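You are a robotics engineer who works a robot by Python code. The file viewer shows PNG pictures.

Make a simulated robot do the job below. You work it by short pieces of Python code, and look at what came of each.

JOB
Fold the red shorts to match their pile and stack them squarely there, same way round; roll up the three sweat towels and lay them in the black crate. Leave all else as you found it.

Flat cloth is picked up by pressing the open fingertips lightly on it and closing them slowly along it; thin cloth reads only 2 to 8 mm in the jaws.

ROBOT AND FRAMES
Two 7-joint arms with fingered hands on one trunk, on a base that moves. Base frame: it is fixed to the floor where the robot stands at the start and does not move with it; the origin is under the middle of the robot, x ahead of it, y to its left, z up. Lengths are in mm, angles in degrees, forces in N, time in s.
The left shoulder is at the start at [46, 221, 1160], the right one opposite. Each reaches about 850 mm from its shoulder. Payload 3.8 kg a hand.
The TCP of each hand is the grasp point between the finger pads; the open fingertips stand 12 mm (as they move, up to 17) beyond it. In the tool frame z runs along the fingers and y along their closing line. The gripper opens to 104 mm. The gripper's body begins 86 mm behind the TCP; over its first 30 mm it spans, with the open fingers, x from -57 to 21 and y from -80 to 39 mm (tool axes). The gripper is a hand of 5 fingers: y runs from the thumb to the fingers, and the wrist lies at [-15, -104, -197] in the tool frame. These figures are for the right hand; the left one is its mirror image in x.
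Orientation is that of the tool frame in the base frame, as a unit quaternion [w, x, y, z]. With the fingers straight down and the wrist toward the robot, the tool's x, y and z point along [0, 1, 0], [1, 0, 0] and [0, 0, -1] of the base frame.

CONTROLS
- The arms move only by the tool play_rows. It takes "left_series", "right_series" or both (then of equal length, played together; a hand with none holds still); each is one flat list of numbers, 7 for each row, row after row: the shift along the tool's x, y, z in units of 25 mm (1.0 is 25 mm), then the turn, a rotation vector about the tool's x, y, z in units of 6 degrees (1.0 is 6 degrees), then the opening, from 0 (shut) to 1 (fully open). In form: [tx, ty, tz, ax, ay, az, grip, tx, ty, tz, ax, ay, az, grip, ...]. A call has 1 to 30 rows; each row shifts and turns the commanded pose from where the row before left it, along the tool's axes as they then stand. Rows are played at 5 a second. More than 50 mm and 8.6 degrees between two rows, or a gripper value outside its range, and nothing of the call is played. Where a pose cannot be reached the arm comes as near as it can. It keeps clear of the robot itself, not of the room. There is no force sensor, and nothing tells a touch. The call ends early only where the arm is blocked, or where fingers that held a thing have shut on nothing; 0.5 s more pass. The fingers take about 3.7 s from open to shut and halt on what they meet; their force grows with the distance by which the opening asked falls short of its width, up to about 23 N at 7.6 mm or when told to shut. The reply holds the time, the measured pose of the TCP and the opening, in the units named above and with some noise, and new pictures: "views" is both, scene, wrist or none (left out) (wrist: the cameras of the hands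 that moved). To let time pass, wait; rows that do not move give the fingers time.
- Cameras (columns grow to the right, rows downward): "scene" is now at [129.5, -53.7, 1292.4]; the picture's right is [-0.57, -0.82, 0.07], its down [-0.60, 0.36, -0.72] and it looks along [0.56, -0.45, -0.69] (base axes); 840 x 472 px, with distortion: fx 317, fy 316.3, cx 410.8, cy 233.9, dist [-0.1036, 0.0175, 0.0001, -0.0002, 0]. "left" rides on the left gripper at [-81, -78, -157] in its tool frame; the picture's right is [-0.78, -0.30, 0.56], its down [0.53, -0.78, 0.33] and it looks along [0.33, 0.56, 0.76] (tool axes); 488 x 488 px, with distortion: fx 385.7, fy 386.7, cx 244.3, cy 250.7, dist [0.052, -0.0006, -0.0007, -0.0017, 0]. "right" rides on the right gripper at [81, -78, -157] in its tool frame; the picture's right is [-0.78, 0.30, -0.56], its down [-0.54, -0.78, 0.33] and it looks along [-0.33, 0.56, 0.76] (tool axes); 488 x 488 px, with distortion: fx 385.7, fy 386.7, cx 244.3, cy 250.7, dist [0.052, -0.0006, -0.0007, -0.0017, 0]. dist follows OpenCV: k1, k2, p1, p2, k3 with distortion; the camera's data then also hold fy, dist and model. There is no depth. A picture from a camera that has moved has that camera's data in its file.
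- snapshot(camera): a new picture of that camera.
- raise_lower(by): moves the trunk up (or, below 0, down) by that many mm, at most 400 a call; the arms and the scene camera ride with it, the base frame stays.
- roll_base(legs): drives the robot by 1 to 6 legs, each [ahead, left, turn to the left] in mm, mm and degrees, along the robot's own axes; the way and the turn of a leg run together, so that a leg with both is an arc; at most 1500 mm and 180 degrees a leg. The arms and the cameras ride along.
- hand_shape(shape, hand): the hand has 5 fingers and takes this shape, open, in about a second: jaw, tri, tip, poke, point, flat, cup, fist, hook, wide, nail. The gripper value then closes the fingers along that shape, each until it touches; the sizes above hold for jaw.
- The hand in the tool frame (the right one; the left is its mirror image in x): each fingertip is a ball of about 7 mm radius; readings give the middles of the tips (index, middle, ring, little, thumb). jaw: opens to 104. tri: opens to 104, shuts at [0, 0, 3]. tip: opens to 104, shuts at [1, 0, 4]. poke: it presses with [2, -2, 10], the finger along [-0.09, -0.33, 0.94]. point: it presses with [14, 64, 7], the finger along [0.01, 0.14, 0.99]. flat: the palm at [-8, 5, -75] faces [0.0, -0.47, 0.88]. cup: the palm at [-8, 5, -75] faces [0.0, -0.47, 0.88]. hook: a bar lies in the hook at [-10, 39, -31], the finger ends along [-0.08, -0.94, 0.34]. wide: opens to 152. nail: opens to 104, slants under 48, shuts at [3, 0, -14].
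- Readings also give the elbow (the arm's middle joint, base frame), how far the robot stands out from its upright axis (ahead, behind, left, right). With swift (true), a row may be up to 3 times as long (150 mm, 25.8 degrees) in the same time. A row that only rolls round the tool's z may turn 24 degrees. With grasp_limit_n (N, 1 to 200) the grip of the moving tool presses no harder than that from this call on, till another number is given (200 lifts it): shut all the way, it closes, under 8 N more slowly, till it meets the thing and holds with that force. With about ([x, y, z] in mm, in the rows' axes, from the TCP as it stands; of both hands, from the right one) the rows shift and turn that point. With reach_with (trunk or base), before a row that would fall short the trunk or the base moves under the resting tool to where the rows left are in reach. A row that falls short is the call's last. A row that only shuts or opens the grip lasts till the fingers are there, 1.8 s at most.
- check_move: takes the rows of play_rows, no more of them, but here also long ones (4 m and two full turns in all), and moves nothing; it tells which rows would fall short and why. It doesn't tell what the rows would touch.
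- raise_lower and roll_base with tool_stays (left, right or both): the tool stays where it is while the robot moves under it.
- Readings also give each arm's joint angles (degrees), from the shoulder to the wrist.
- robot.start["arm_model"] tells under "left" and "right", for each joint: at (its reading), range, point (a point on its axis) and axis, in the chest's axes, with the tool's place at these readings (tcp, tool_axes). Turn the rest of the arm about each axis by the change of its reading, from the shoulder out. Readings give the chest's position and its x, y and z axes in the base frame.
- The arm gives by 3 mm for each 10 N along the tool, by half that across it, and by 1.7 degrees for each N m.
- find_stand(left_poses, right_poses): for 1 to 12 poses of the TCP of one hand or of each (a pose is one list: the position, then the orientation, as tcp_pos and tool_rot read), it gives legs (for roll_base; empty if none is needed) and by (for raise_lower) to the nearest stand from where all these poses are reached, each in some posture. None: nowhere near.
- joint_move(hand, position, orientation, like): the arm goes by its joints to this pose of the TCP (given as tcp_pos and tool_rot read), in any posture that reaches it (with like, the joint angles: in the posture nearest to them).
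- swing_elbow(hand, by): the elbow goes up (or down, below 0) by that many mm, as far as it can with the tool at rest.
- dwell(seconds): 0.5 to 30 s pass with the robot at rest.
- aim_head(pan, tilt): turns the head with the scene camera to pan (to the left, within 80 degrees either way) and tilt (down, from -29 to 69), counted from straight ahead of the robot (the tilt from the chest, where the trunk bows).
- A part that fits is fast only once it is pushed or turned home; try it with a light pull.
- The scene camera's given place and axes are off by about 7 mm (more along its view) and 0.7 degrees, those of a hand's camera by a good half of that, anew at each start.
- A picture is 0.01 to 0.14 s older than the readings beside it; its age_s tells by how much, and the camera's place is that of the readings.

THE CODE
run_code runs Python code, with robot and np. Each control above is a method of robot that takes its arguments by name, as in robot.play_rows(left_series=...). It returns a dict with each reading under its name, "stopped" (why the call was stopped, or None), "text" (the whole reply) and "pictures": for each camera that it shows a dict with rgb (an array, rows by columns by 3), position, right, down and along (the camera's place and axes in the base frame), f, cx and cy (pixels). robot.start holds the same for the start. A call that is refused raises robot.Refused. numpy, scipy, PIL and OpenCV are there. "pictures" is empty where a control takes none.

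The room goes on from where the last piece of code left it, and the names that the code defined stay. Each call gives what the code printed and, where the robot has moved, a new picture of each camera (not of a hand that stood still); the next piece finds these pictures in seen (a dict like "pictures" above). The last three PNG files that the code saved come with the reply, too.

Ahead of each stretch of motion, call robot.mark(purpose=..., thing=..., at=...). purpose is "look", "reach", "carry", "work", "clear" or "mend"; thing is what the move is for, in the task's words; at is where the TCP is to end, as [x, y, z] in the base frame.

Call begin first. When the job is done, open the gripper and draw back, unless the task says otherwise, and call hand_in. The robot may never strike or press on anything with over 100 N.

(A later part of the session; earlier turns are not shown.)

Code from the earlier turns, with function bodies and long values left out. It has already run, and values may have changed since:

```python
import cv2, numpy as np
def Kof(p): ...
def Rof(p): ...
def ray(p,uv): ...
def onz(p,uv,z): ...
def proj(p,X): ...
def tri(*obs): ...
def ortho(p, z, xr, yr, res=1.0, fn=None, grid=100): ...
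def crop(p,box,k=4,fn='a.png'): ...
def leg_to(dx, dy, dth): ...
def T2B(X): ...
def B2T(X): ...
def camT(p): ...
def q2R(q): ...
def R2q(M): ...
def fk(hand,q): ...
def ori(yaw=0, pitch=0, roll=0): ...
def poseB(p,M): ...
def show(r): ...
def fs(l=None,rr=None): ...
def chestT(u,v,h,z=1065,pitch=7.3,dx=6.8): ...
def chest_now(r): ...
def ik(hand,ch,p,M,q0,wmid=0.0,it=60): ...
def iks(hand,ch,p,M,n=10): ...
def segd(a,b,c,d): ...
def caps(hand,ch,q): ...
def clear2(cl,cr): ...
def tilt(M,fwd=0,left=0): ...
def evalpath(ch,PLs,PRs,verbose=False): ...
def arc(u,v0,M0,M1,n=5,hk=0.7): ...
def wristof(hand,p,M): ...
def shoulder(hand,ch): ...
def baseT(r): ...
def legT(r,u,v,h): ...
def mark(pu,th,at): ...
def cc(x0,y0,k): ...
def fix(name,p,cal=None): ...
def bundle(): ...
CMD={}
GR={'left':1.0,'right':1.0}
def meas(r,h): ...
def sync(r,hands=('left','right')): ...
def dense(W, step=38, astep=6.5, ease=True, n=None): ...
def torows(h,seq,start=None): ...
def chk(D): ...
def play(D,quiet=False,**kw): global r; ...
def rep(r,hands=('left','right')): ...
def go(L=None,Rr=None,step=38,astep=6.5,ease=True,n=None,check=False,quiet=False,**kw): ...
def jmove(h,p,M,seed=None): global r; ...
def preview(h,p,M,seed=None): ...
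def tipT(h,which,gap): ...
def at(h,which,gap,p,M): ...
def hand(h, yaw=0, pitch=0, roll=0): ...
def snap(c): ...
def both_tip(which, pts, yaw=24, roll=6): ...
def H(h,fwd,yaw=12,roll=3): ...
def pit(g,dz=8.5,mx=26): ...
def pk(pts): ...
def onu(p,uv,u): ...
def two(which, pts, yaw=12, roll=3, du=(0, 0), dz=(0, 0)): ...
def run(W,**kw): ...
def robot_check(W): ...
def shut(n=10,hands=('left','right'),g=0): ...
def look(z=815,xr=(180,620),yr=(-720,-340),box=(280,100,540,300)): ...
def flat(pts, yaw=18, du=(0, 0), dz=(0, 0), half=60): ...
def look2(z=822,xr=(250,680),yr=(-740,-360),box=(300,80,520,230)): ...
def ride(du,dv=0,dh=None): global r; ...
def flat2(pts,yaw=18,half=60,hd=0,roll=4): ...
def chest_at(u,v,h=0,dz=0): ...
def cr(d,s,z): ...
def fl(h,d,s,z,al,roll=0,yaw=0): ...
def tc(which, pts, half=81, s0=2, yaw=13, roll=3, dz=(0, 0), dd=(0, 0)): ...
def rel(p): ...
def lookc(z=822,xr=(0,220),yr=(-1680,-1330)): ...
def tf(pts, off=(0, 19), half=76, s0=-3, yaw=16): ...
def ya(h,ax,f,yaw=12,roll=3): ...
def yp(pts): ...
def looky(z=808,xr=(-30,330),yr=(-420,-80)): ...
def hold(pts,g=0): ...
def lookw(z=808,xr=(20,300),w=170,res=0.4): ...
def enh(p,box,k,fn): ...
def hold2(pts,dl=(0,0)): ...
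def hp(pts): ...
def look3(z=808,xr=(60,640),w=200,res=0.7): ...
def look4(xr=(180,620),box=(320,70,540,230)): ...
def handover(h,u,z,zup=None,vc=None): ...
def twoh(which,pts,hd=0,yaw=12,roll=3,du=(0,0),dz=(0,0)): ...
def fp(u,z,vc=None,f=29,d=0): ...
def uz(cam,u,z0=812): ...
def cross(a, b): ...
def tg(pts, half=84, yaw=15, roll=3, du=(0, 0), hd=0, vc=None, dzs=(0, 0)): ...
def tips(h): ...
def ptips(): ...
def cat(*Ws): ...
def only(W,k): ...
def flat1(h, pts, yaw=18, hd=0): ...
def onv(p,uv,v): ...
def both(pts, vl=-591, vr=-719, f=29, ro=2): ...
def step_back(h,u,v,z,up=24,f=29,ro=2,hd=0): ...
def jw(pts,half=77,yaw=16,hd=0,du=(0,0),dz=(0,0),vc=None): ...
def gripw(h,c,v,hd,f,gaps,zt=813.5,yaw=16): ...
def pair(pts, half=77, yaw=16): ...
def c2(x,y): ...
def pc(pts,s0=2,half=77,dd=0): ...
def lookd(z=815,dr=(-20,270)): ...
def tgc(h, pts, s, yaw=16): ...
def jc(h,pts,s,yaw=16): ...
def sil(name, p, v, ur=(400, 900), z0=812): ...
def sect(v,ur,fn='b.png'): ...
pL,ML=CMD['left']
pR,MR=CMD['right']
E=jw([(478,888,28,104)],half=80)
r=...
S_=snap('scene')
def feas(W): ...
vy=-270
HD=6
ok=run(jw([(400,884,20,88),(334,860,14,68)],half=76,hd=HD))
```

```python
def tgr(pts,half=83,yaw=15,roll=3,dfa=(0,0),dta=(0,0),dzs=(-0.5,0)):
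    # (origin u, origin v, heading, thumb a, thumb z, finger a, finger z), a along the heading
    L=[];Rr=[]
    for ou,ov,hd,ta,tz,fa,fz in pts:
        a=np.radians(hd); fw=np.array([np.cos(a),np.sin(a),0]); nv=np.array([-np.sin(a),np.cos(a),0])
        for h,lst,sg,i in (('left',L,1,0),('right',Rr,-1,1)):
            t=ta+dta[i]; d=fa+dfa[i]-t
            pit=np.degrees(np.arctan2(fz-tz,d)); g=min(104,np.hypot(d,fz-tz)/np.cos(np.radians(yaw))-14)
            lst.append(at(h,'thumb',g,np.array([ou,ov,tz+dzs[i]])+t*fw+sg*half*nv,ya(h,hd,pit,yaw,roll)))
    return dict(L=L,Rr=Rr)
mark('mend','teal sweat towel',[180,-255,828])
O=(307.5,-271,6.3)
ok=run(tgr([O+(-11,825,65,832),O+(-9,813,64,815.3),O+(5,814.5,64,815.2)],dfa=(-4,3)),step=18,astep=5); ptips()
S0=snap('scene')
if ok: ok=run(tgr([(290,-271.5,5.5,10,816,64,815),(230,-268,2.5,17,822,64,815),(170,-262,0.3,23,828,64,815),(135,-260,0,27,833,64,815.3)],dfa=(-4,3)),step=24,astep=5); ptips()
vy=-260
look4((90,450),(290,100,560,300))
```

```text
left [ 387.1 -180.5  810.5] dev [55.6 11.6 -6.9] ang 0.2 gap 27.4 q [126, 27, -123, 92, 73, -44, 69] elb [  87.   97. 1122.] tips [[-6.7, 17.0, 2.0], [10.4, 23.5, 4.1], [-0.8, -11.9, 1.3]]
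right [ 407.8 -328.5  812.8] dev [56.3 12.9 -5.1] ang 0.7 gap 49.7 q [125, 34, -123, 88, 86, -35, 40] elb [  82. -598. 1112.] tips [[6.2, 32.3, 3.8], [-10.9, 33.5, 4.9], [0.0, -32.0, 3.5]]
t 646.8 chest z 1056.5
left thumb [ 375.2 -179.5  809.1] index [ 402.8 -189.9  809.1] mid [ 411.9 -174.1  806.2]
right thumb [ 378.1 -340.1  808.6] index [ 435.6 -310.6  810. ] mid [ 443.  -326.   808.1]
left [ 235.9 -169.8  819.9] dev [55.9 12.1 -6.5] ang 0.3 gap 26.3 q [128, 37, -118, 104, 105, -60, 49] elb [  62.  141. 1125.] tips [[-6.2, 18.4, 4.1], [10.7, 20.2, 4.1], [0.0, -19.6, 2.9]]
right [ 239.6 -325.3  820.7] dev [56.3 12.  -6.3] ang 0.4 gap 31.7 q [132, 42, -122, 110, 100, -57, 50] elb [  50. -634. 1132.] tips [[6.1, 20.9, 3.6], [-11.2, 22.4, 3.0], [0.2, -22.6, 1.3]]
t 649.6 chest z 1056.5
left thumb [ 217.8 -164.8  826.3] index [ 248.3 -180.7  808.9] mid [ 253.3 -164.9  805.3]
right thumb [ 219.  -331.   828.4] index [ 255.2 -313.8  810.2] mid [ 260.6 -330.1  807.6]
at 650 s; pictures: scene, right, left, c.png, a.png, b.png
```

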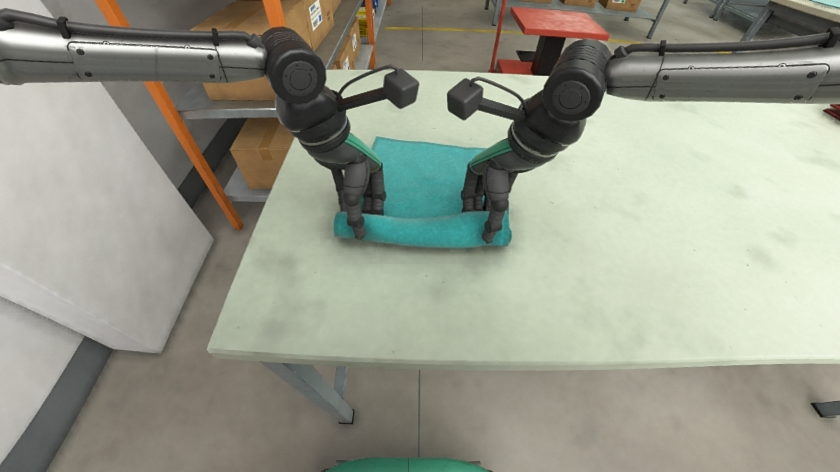

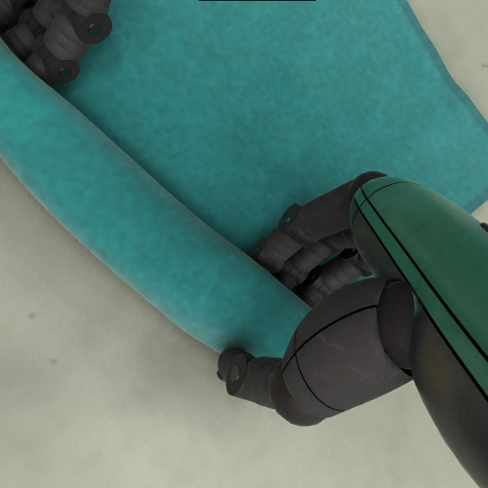

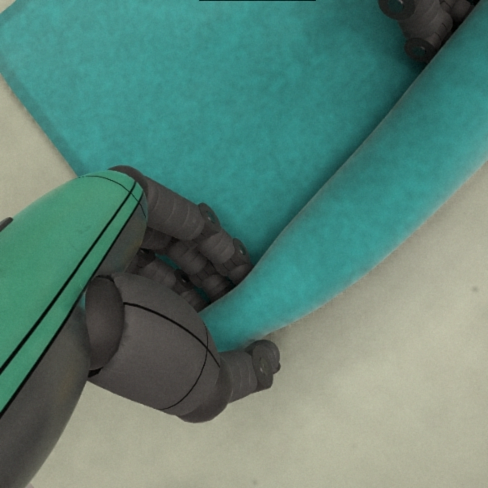

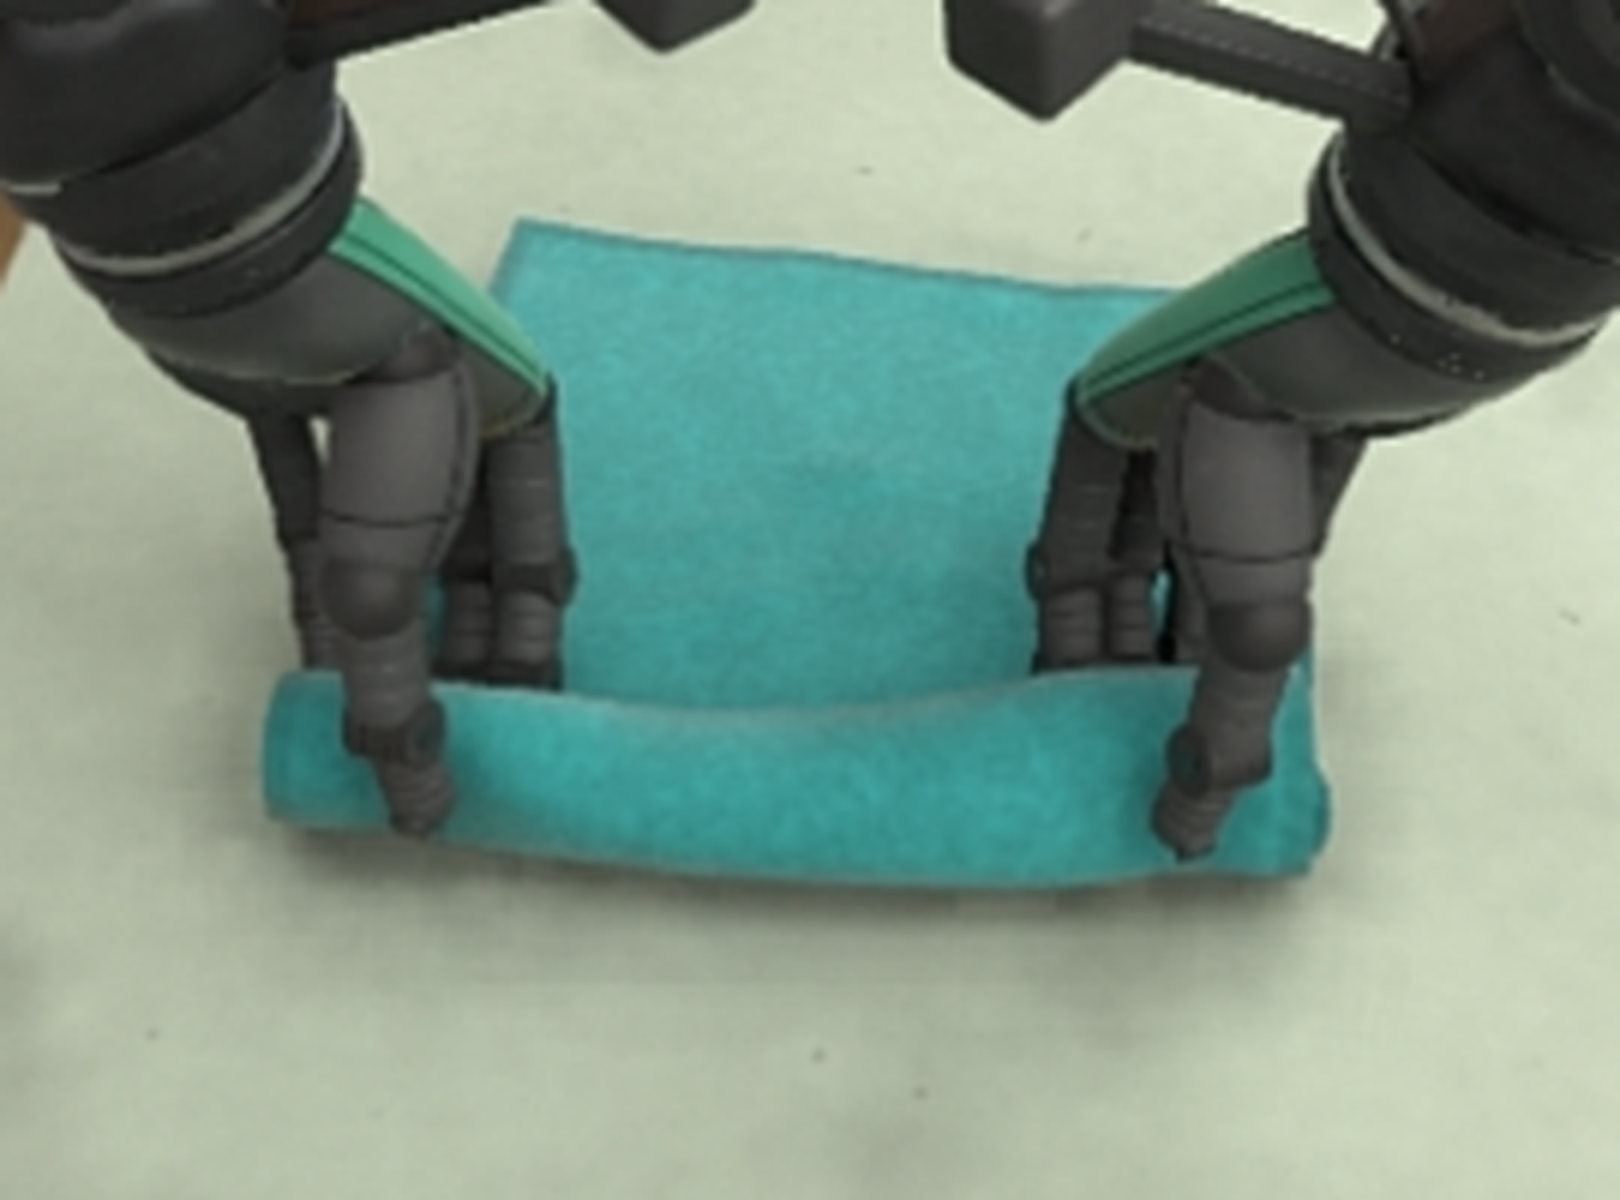

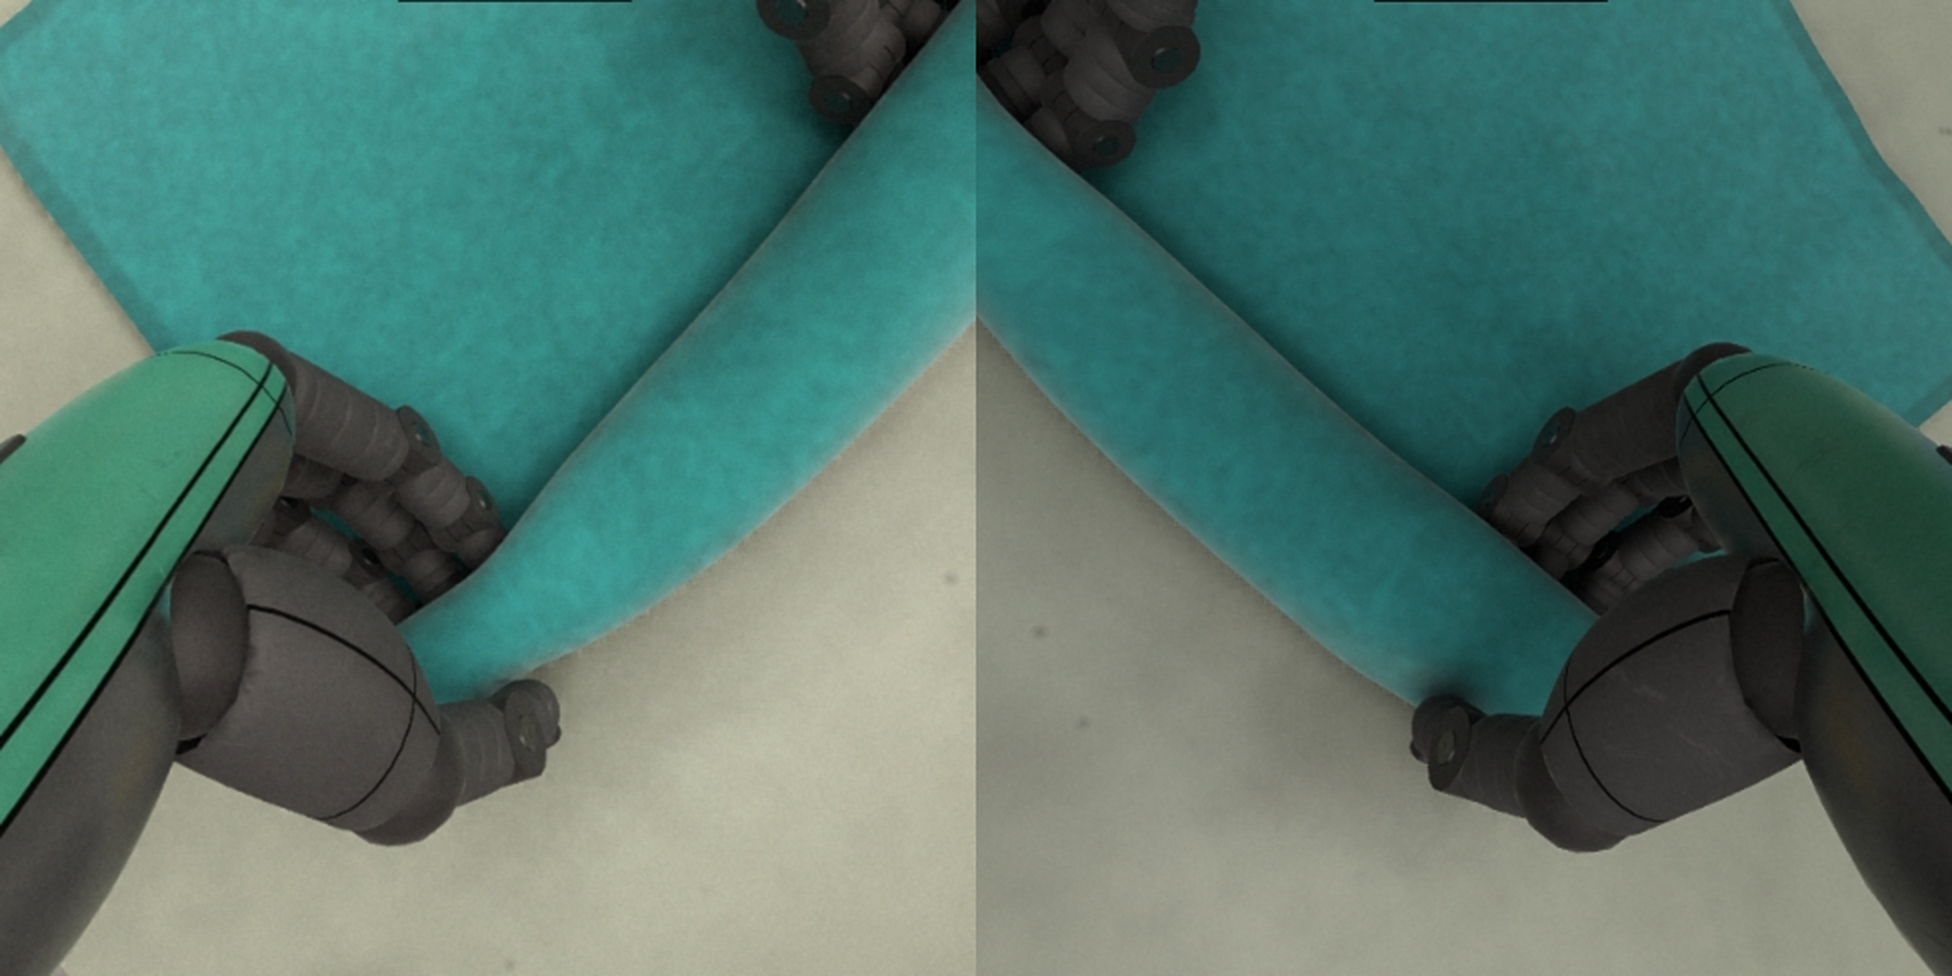

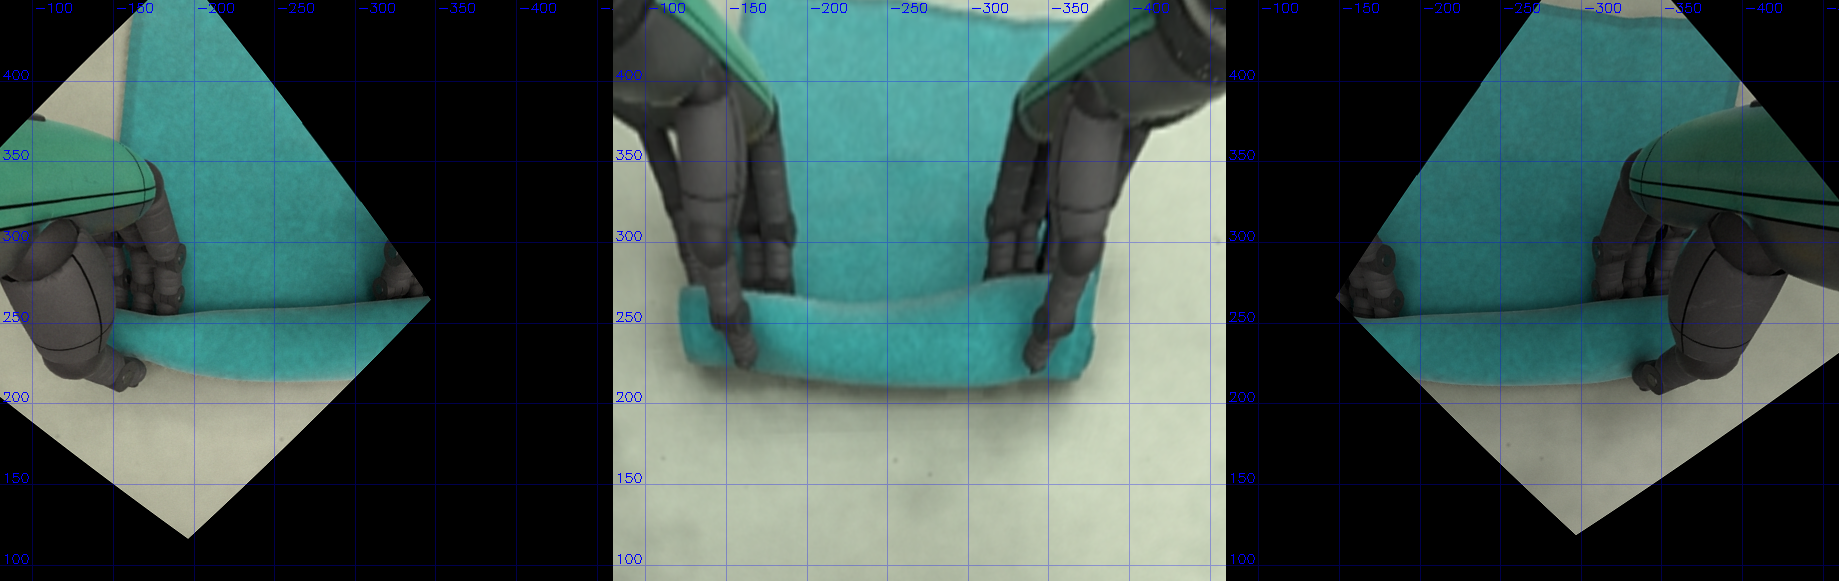

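```python
O=np.array([354.,-238.,0])
rep(r,['left','right']); ptips()
look4((90,450),(290,100,560,300)); sect(-260,(120,260),'a.png')
```

```text
left [ 180.1 -181.7  826.2] dev [ 0.1  0.2 -0.2] ang 0.3 gap 26.3 q [128, 37, -118, 104, 105, -60, 49] elb [   6.  129. 1131.] tips [[-6.2, 18.4, 4.1], [10.7, 20.2, 4.1], [0.0, -19.6, 2.9]]
right [ 183.8 -337.2  827. ] dev [0.5 0.1 0. ] ang 0.4 gap 31.7 q [132, 42, -122, 110, 100, -57, 50] elb [  -6. -646. 1138.] tips [[6.1, 20.9, 3.6], [-11.2, 22.4, 3.0], [0.2, -22.6, 1.3]]
t 649.6 chest z 1056.5
left thumb [ 162.1 -176.7  832.6] index [ 192.5 -192.7  815.2] mid [ 197.5 -176.8  811.6]
right thumb [ 163.3 -342.9  834.7] index [ 199.4 -325.7  816.5] mid [ 204.8 -342.   813.9]
at 650 s; pictures: c.png, b.png, a.png
```

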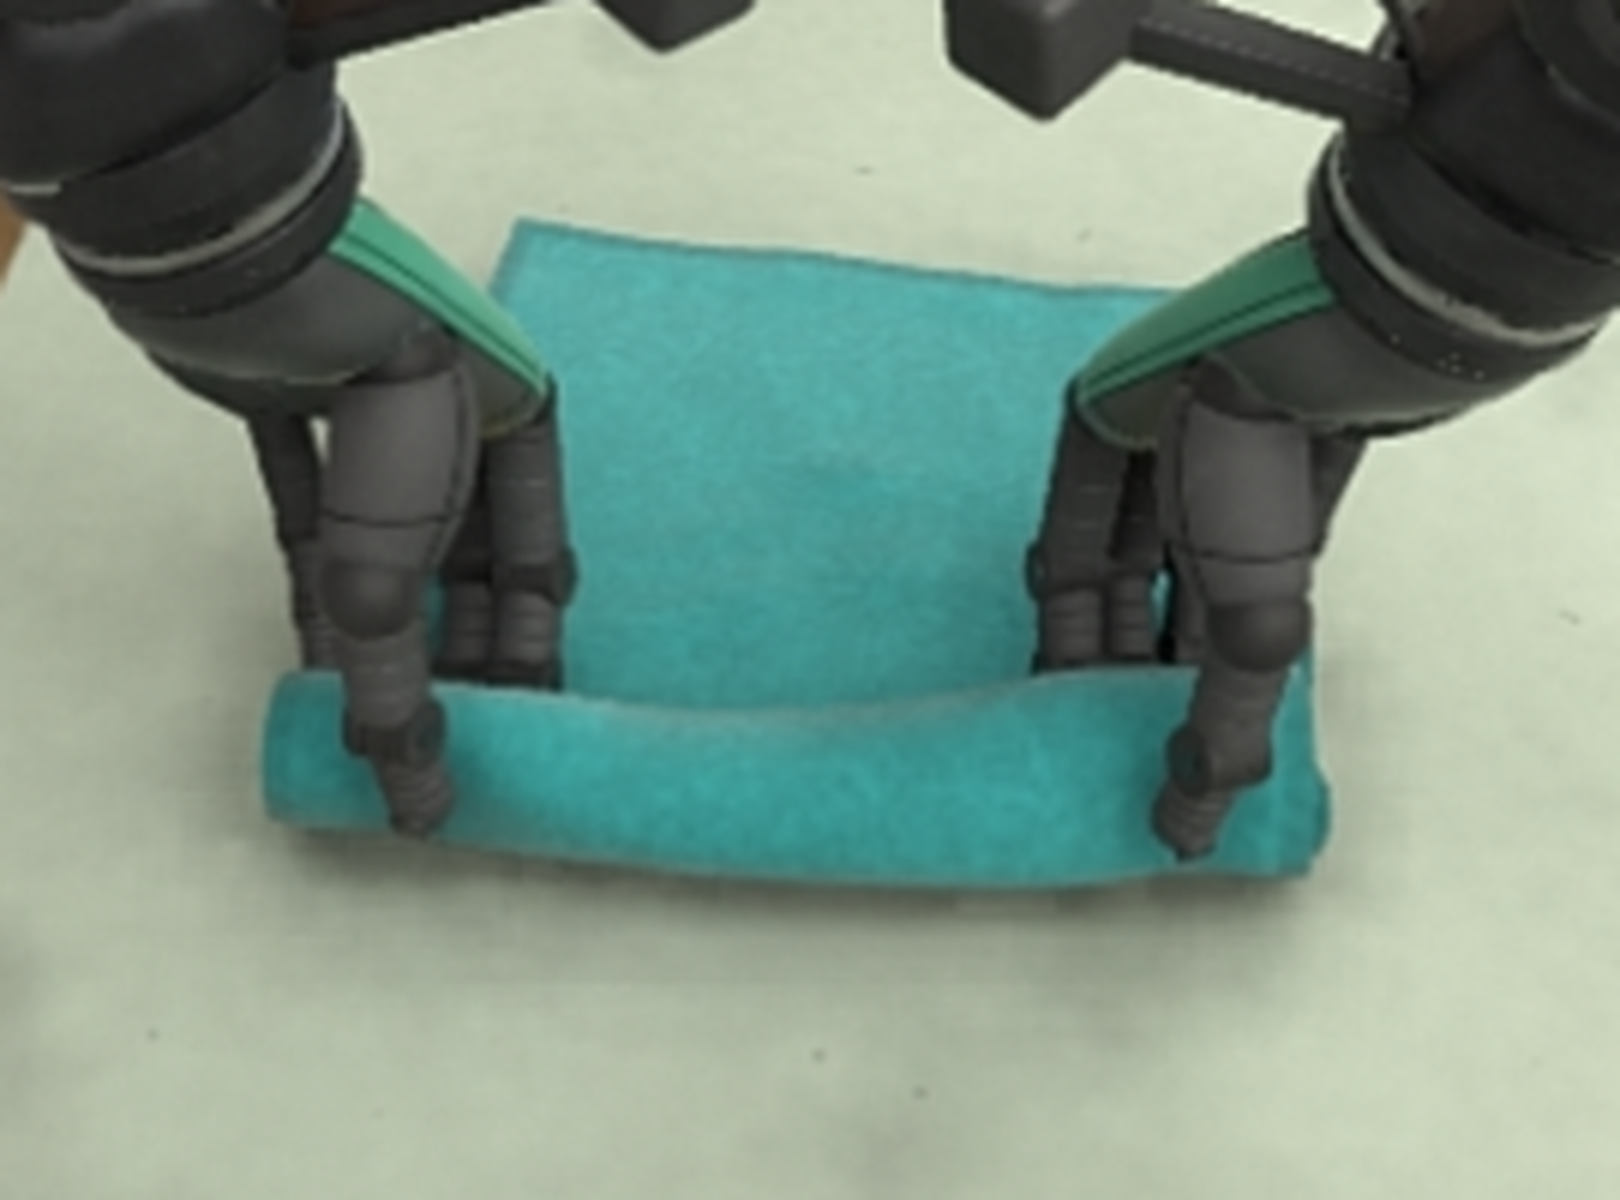

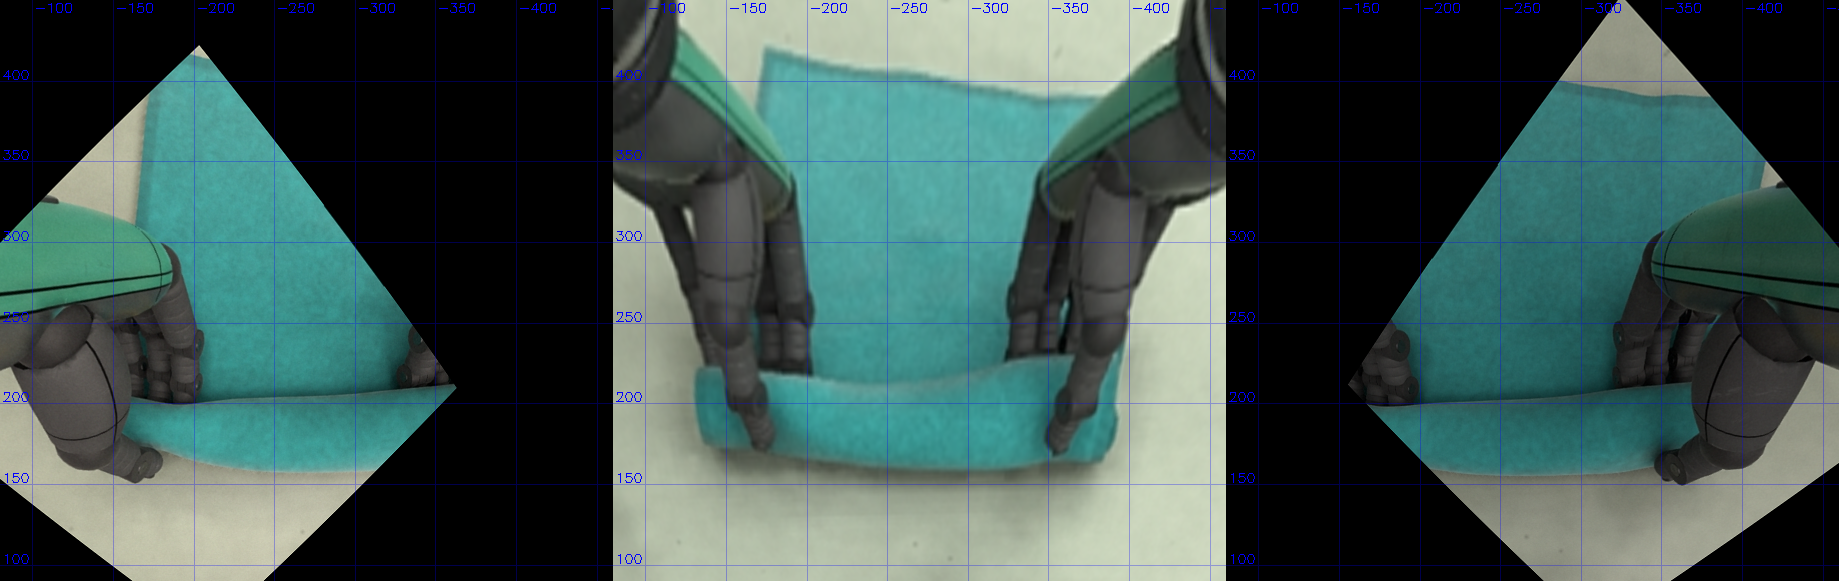

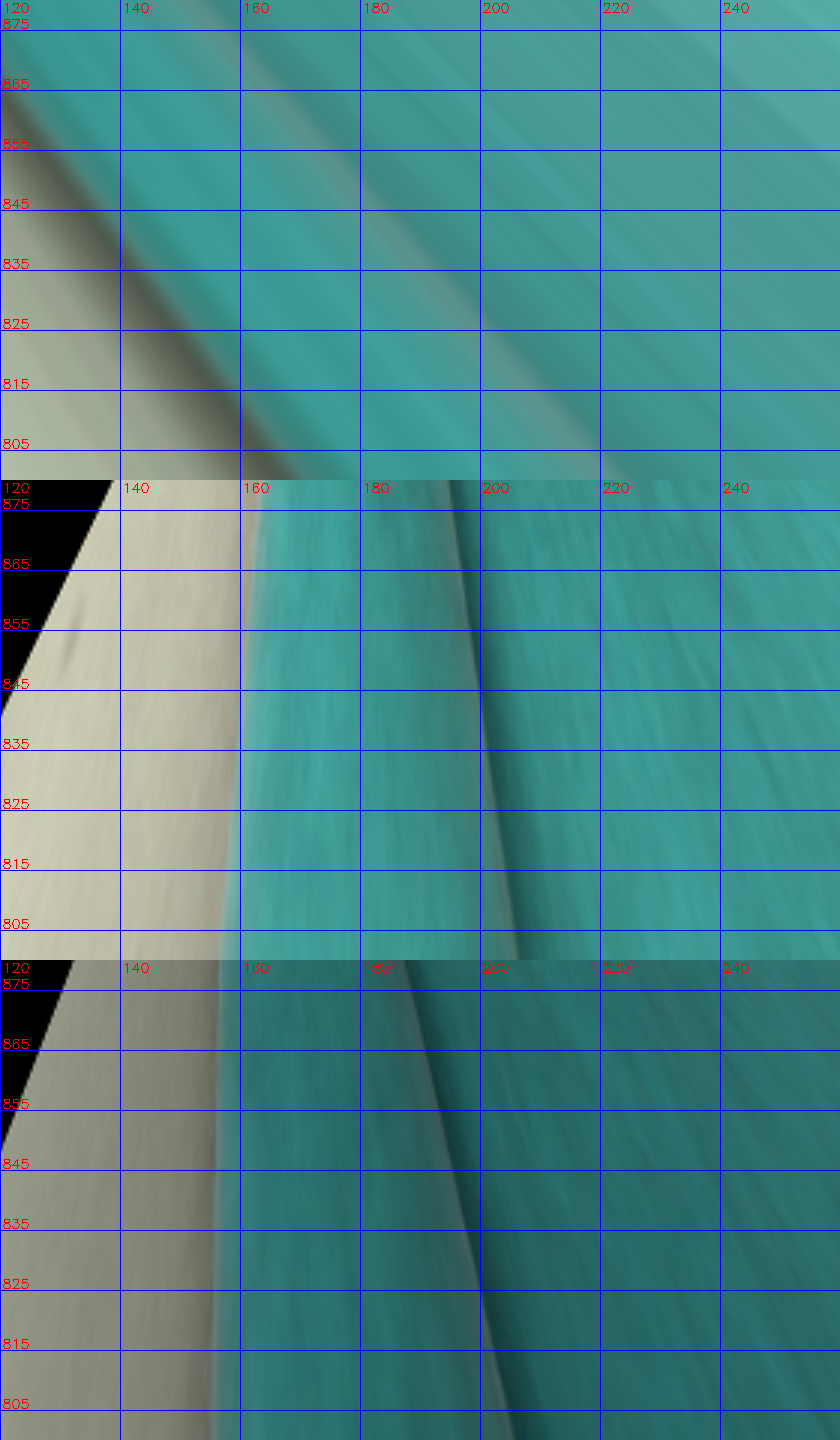

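```python
mark('mend','teal sweat towel',[178,-182,842])
def hw(h,pts,half=77,yaw=15,hd=0,vc=None):
    # one hand: (u, z, pitch, gap) of the TCP on the roll's axis
    return only(jw(pts,half=half,yaw=yaw,hd=hd,vc=vc),'L' if h=='left' else 'Rr')
ok=run(hw('left',[(182,832,-22,44),(181,836,-5,56),(180,840,15,62),(181,842,32,62)],half=78),astep=7); ptips()
look4((90,450),(290,100,560,300))
```

```text
left [ 181.5 -182.1  841.4] dev [ 0.5 -0.1 -0.6] ang 0.2 gap 61.6 q [124, 45, -127, 142, 7, -74, 104] elb [ -13.  167. 1099.] tips [[-5.2, 37.7, 4.3], [11.2, 38.7, 4.2], [-0.1, -38.7, 3.0]]
t 652.8 chest z 1055.5
left thumb [ 151.3 -172.4  819. ] index [ 213.3 -197.1  856.5] mid [ 218.1 -181.5  858.7]
right thumb [ 160.9 -343.2  833.4] index [ 199.7 -325.7  816.7] mid [ 204.8 -341.2  812.6]
at 653 s; pictures: scene, left, c.png, a.png, b.png
```

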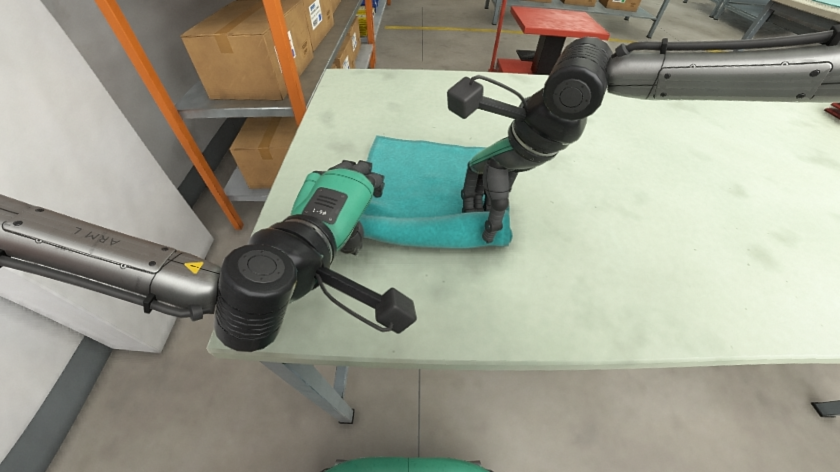

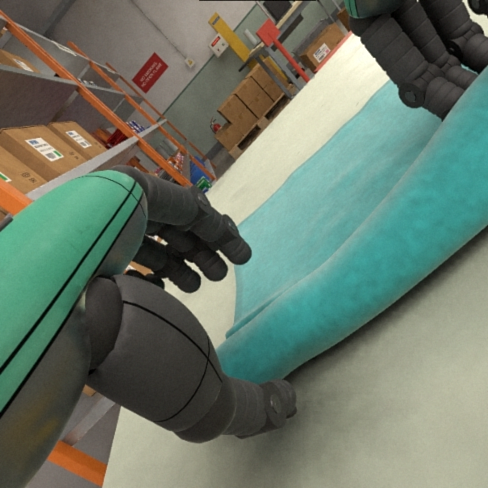

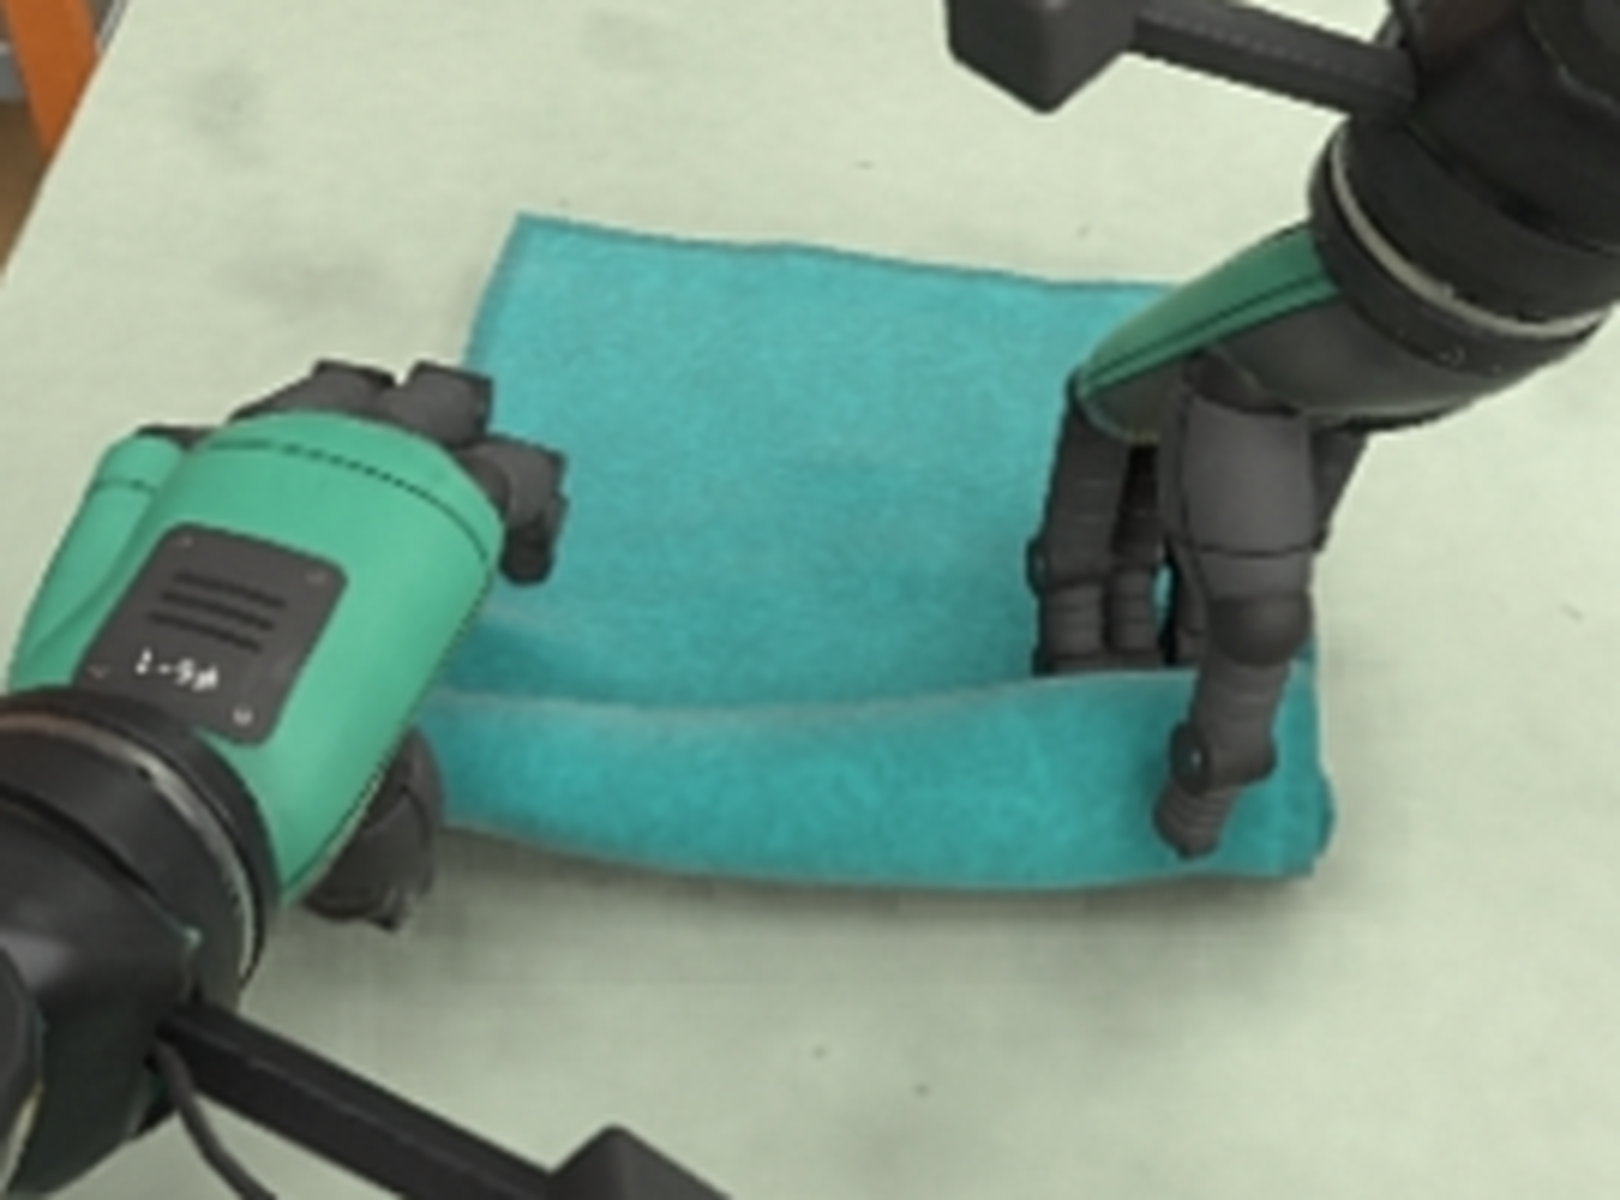

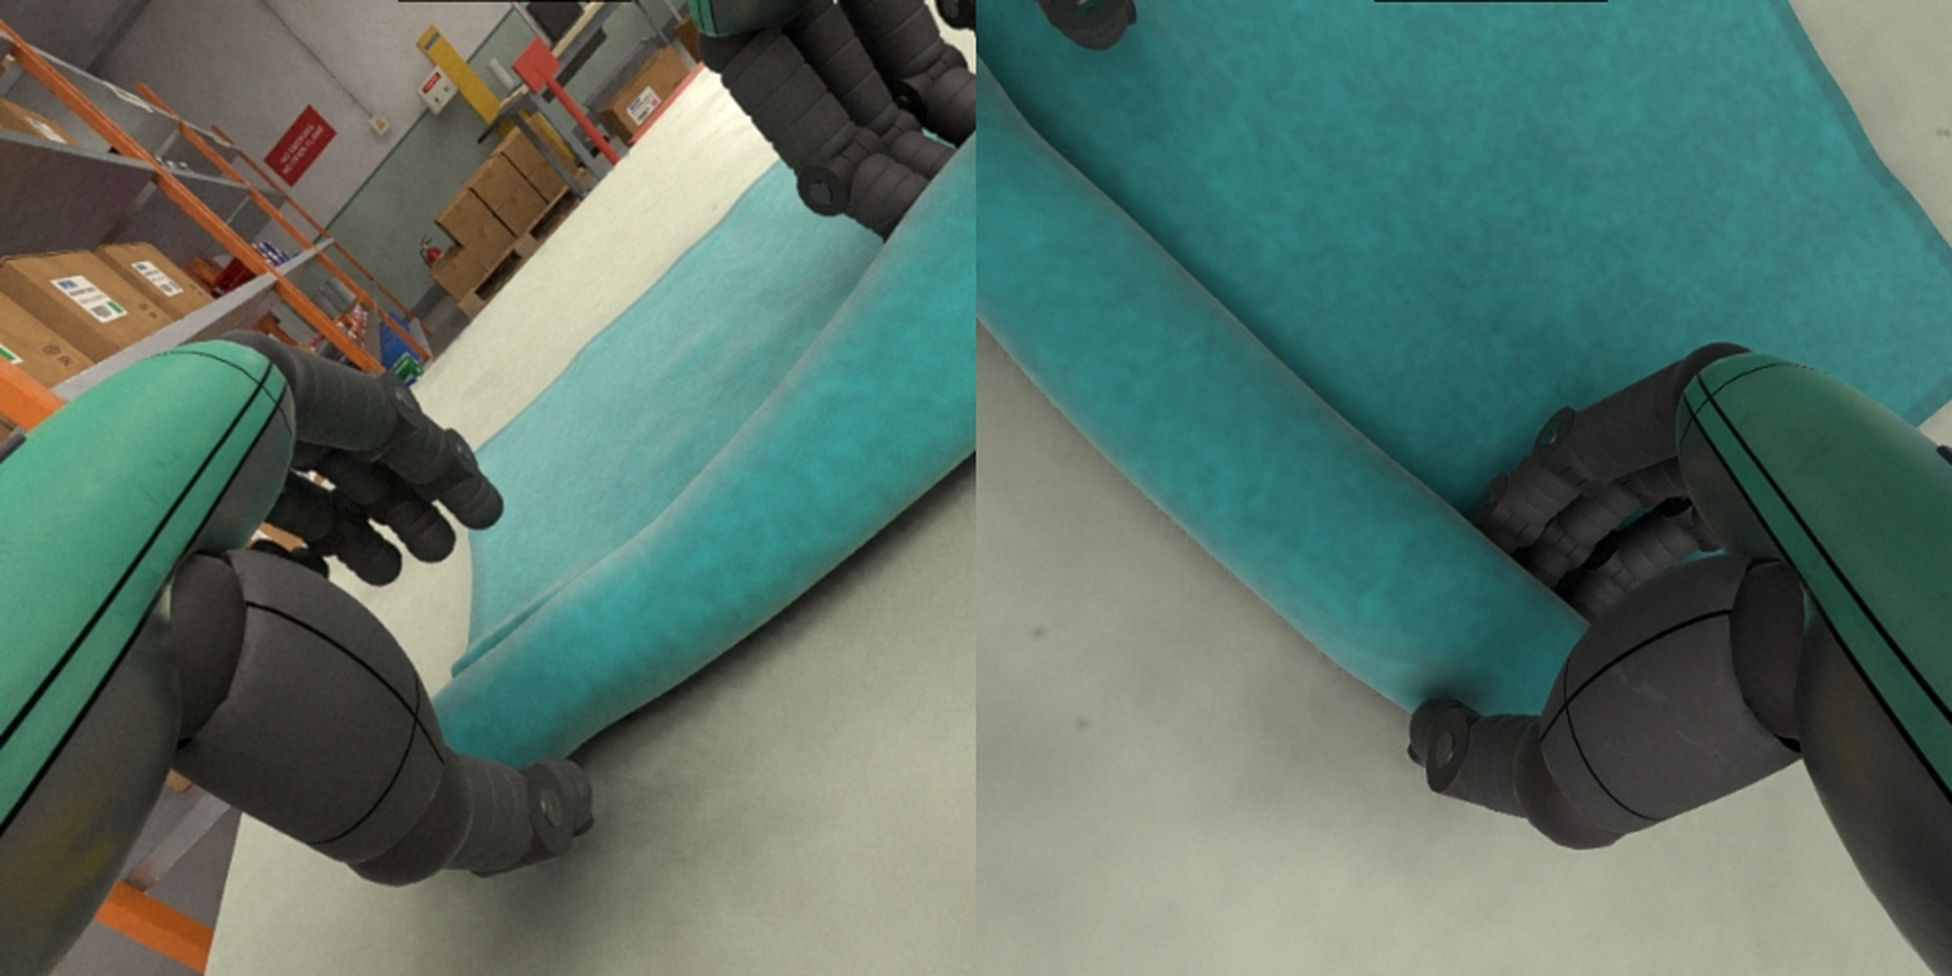

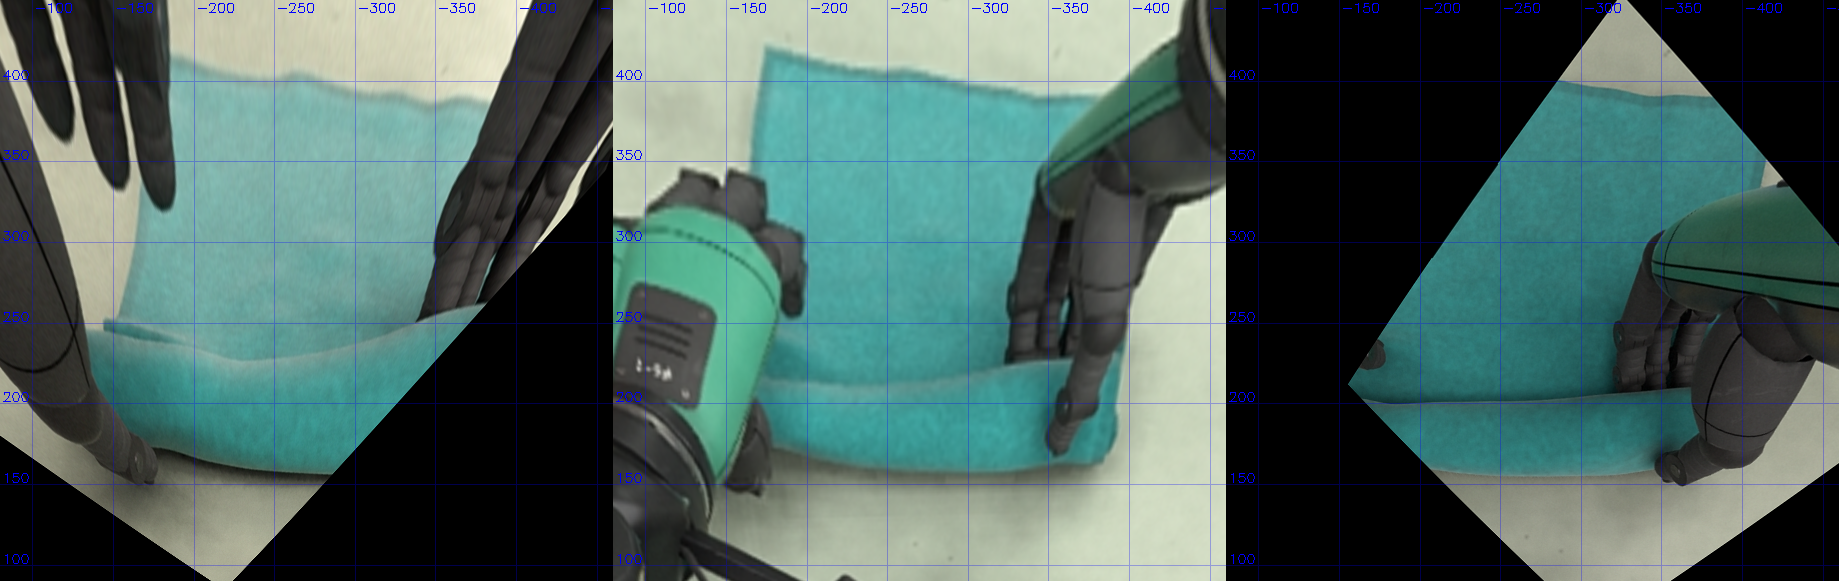

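```python
mark('work','teal sweat towel',[184,vy,832])
ok=run(hw('left',[(190,833,32,48),(188,828,32,32),(186,825.5,32,19)],half=78),quiet=True); ptips()
S0=snap('left')
if ok: ok=run(hw('left',[(185,824,15,19),(183,823,0,19),(182,824,-15,19),(182,827,-30,19)],half=78),astep=7,quiet=True)
S1=snap('scene')
if ok: ok=run(jw([(183,831,-45,20),(184,835,-60,20)],half=77.5,yaw=15),astep=7); ptips()
look4((90,450),(290,100,560,300))
```

```text
left thumb [ 179.1 -180.7  817.7] index [ 198.8 -192.1  828.5] mid [ 203.9 -175.7  831.1]
right thumb [ 161.2 -343.3  833.7] index [ 200.  -325.8  817.1] mid [ 205.1 -341.4  813. ]
left [ 185.  -183.4  838.2] dev [ 1.  -0.9  3.2] ang 0.3 gap 19.8 q [114, 23, -110, 69, 128, -88, 31] elb [  50.   65. 1079.] tips [[-5.7, 17.7, 3.9], [11.5, 17.7, 4.0], [-0.5, -17.4, 2.9]]
right [ 185.1 -337.1  836. ] dev [1.1 0.4 1. ] ang 0.7 gap 11.9 q [118, 27, -115, 73, 131, -86, 29] elb [  47. -578. 1093.] tips [[6.8, 13.0, 3.8], [-11.7, 11.1, 2.8], [-0.3, -11.5, 2.5]]
t 660.3 chest z 1057.4
left thumb [ 174.  -179.5  851.4] index [ 189.8 -193.8  823. ] mid [ 191.1 -177.2  818.6]
right thumb [ 177.3 -340.3  844.2] index [ 187.6 -326.9  825. ] mid [ 189.1 -345.3  822.4]
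at 660 s; pictures: scene, right, left, c.png, a.png, b.png
```

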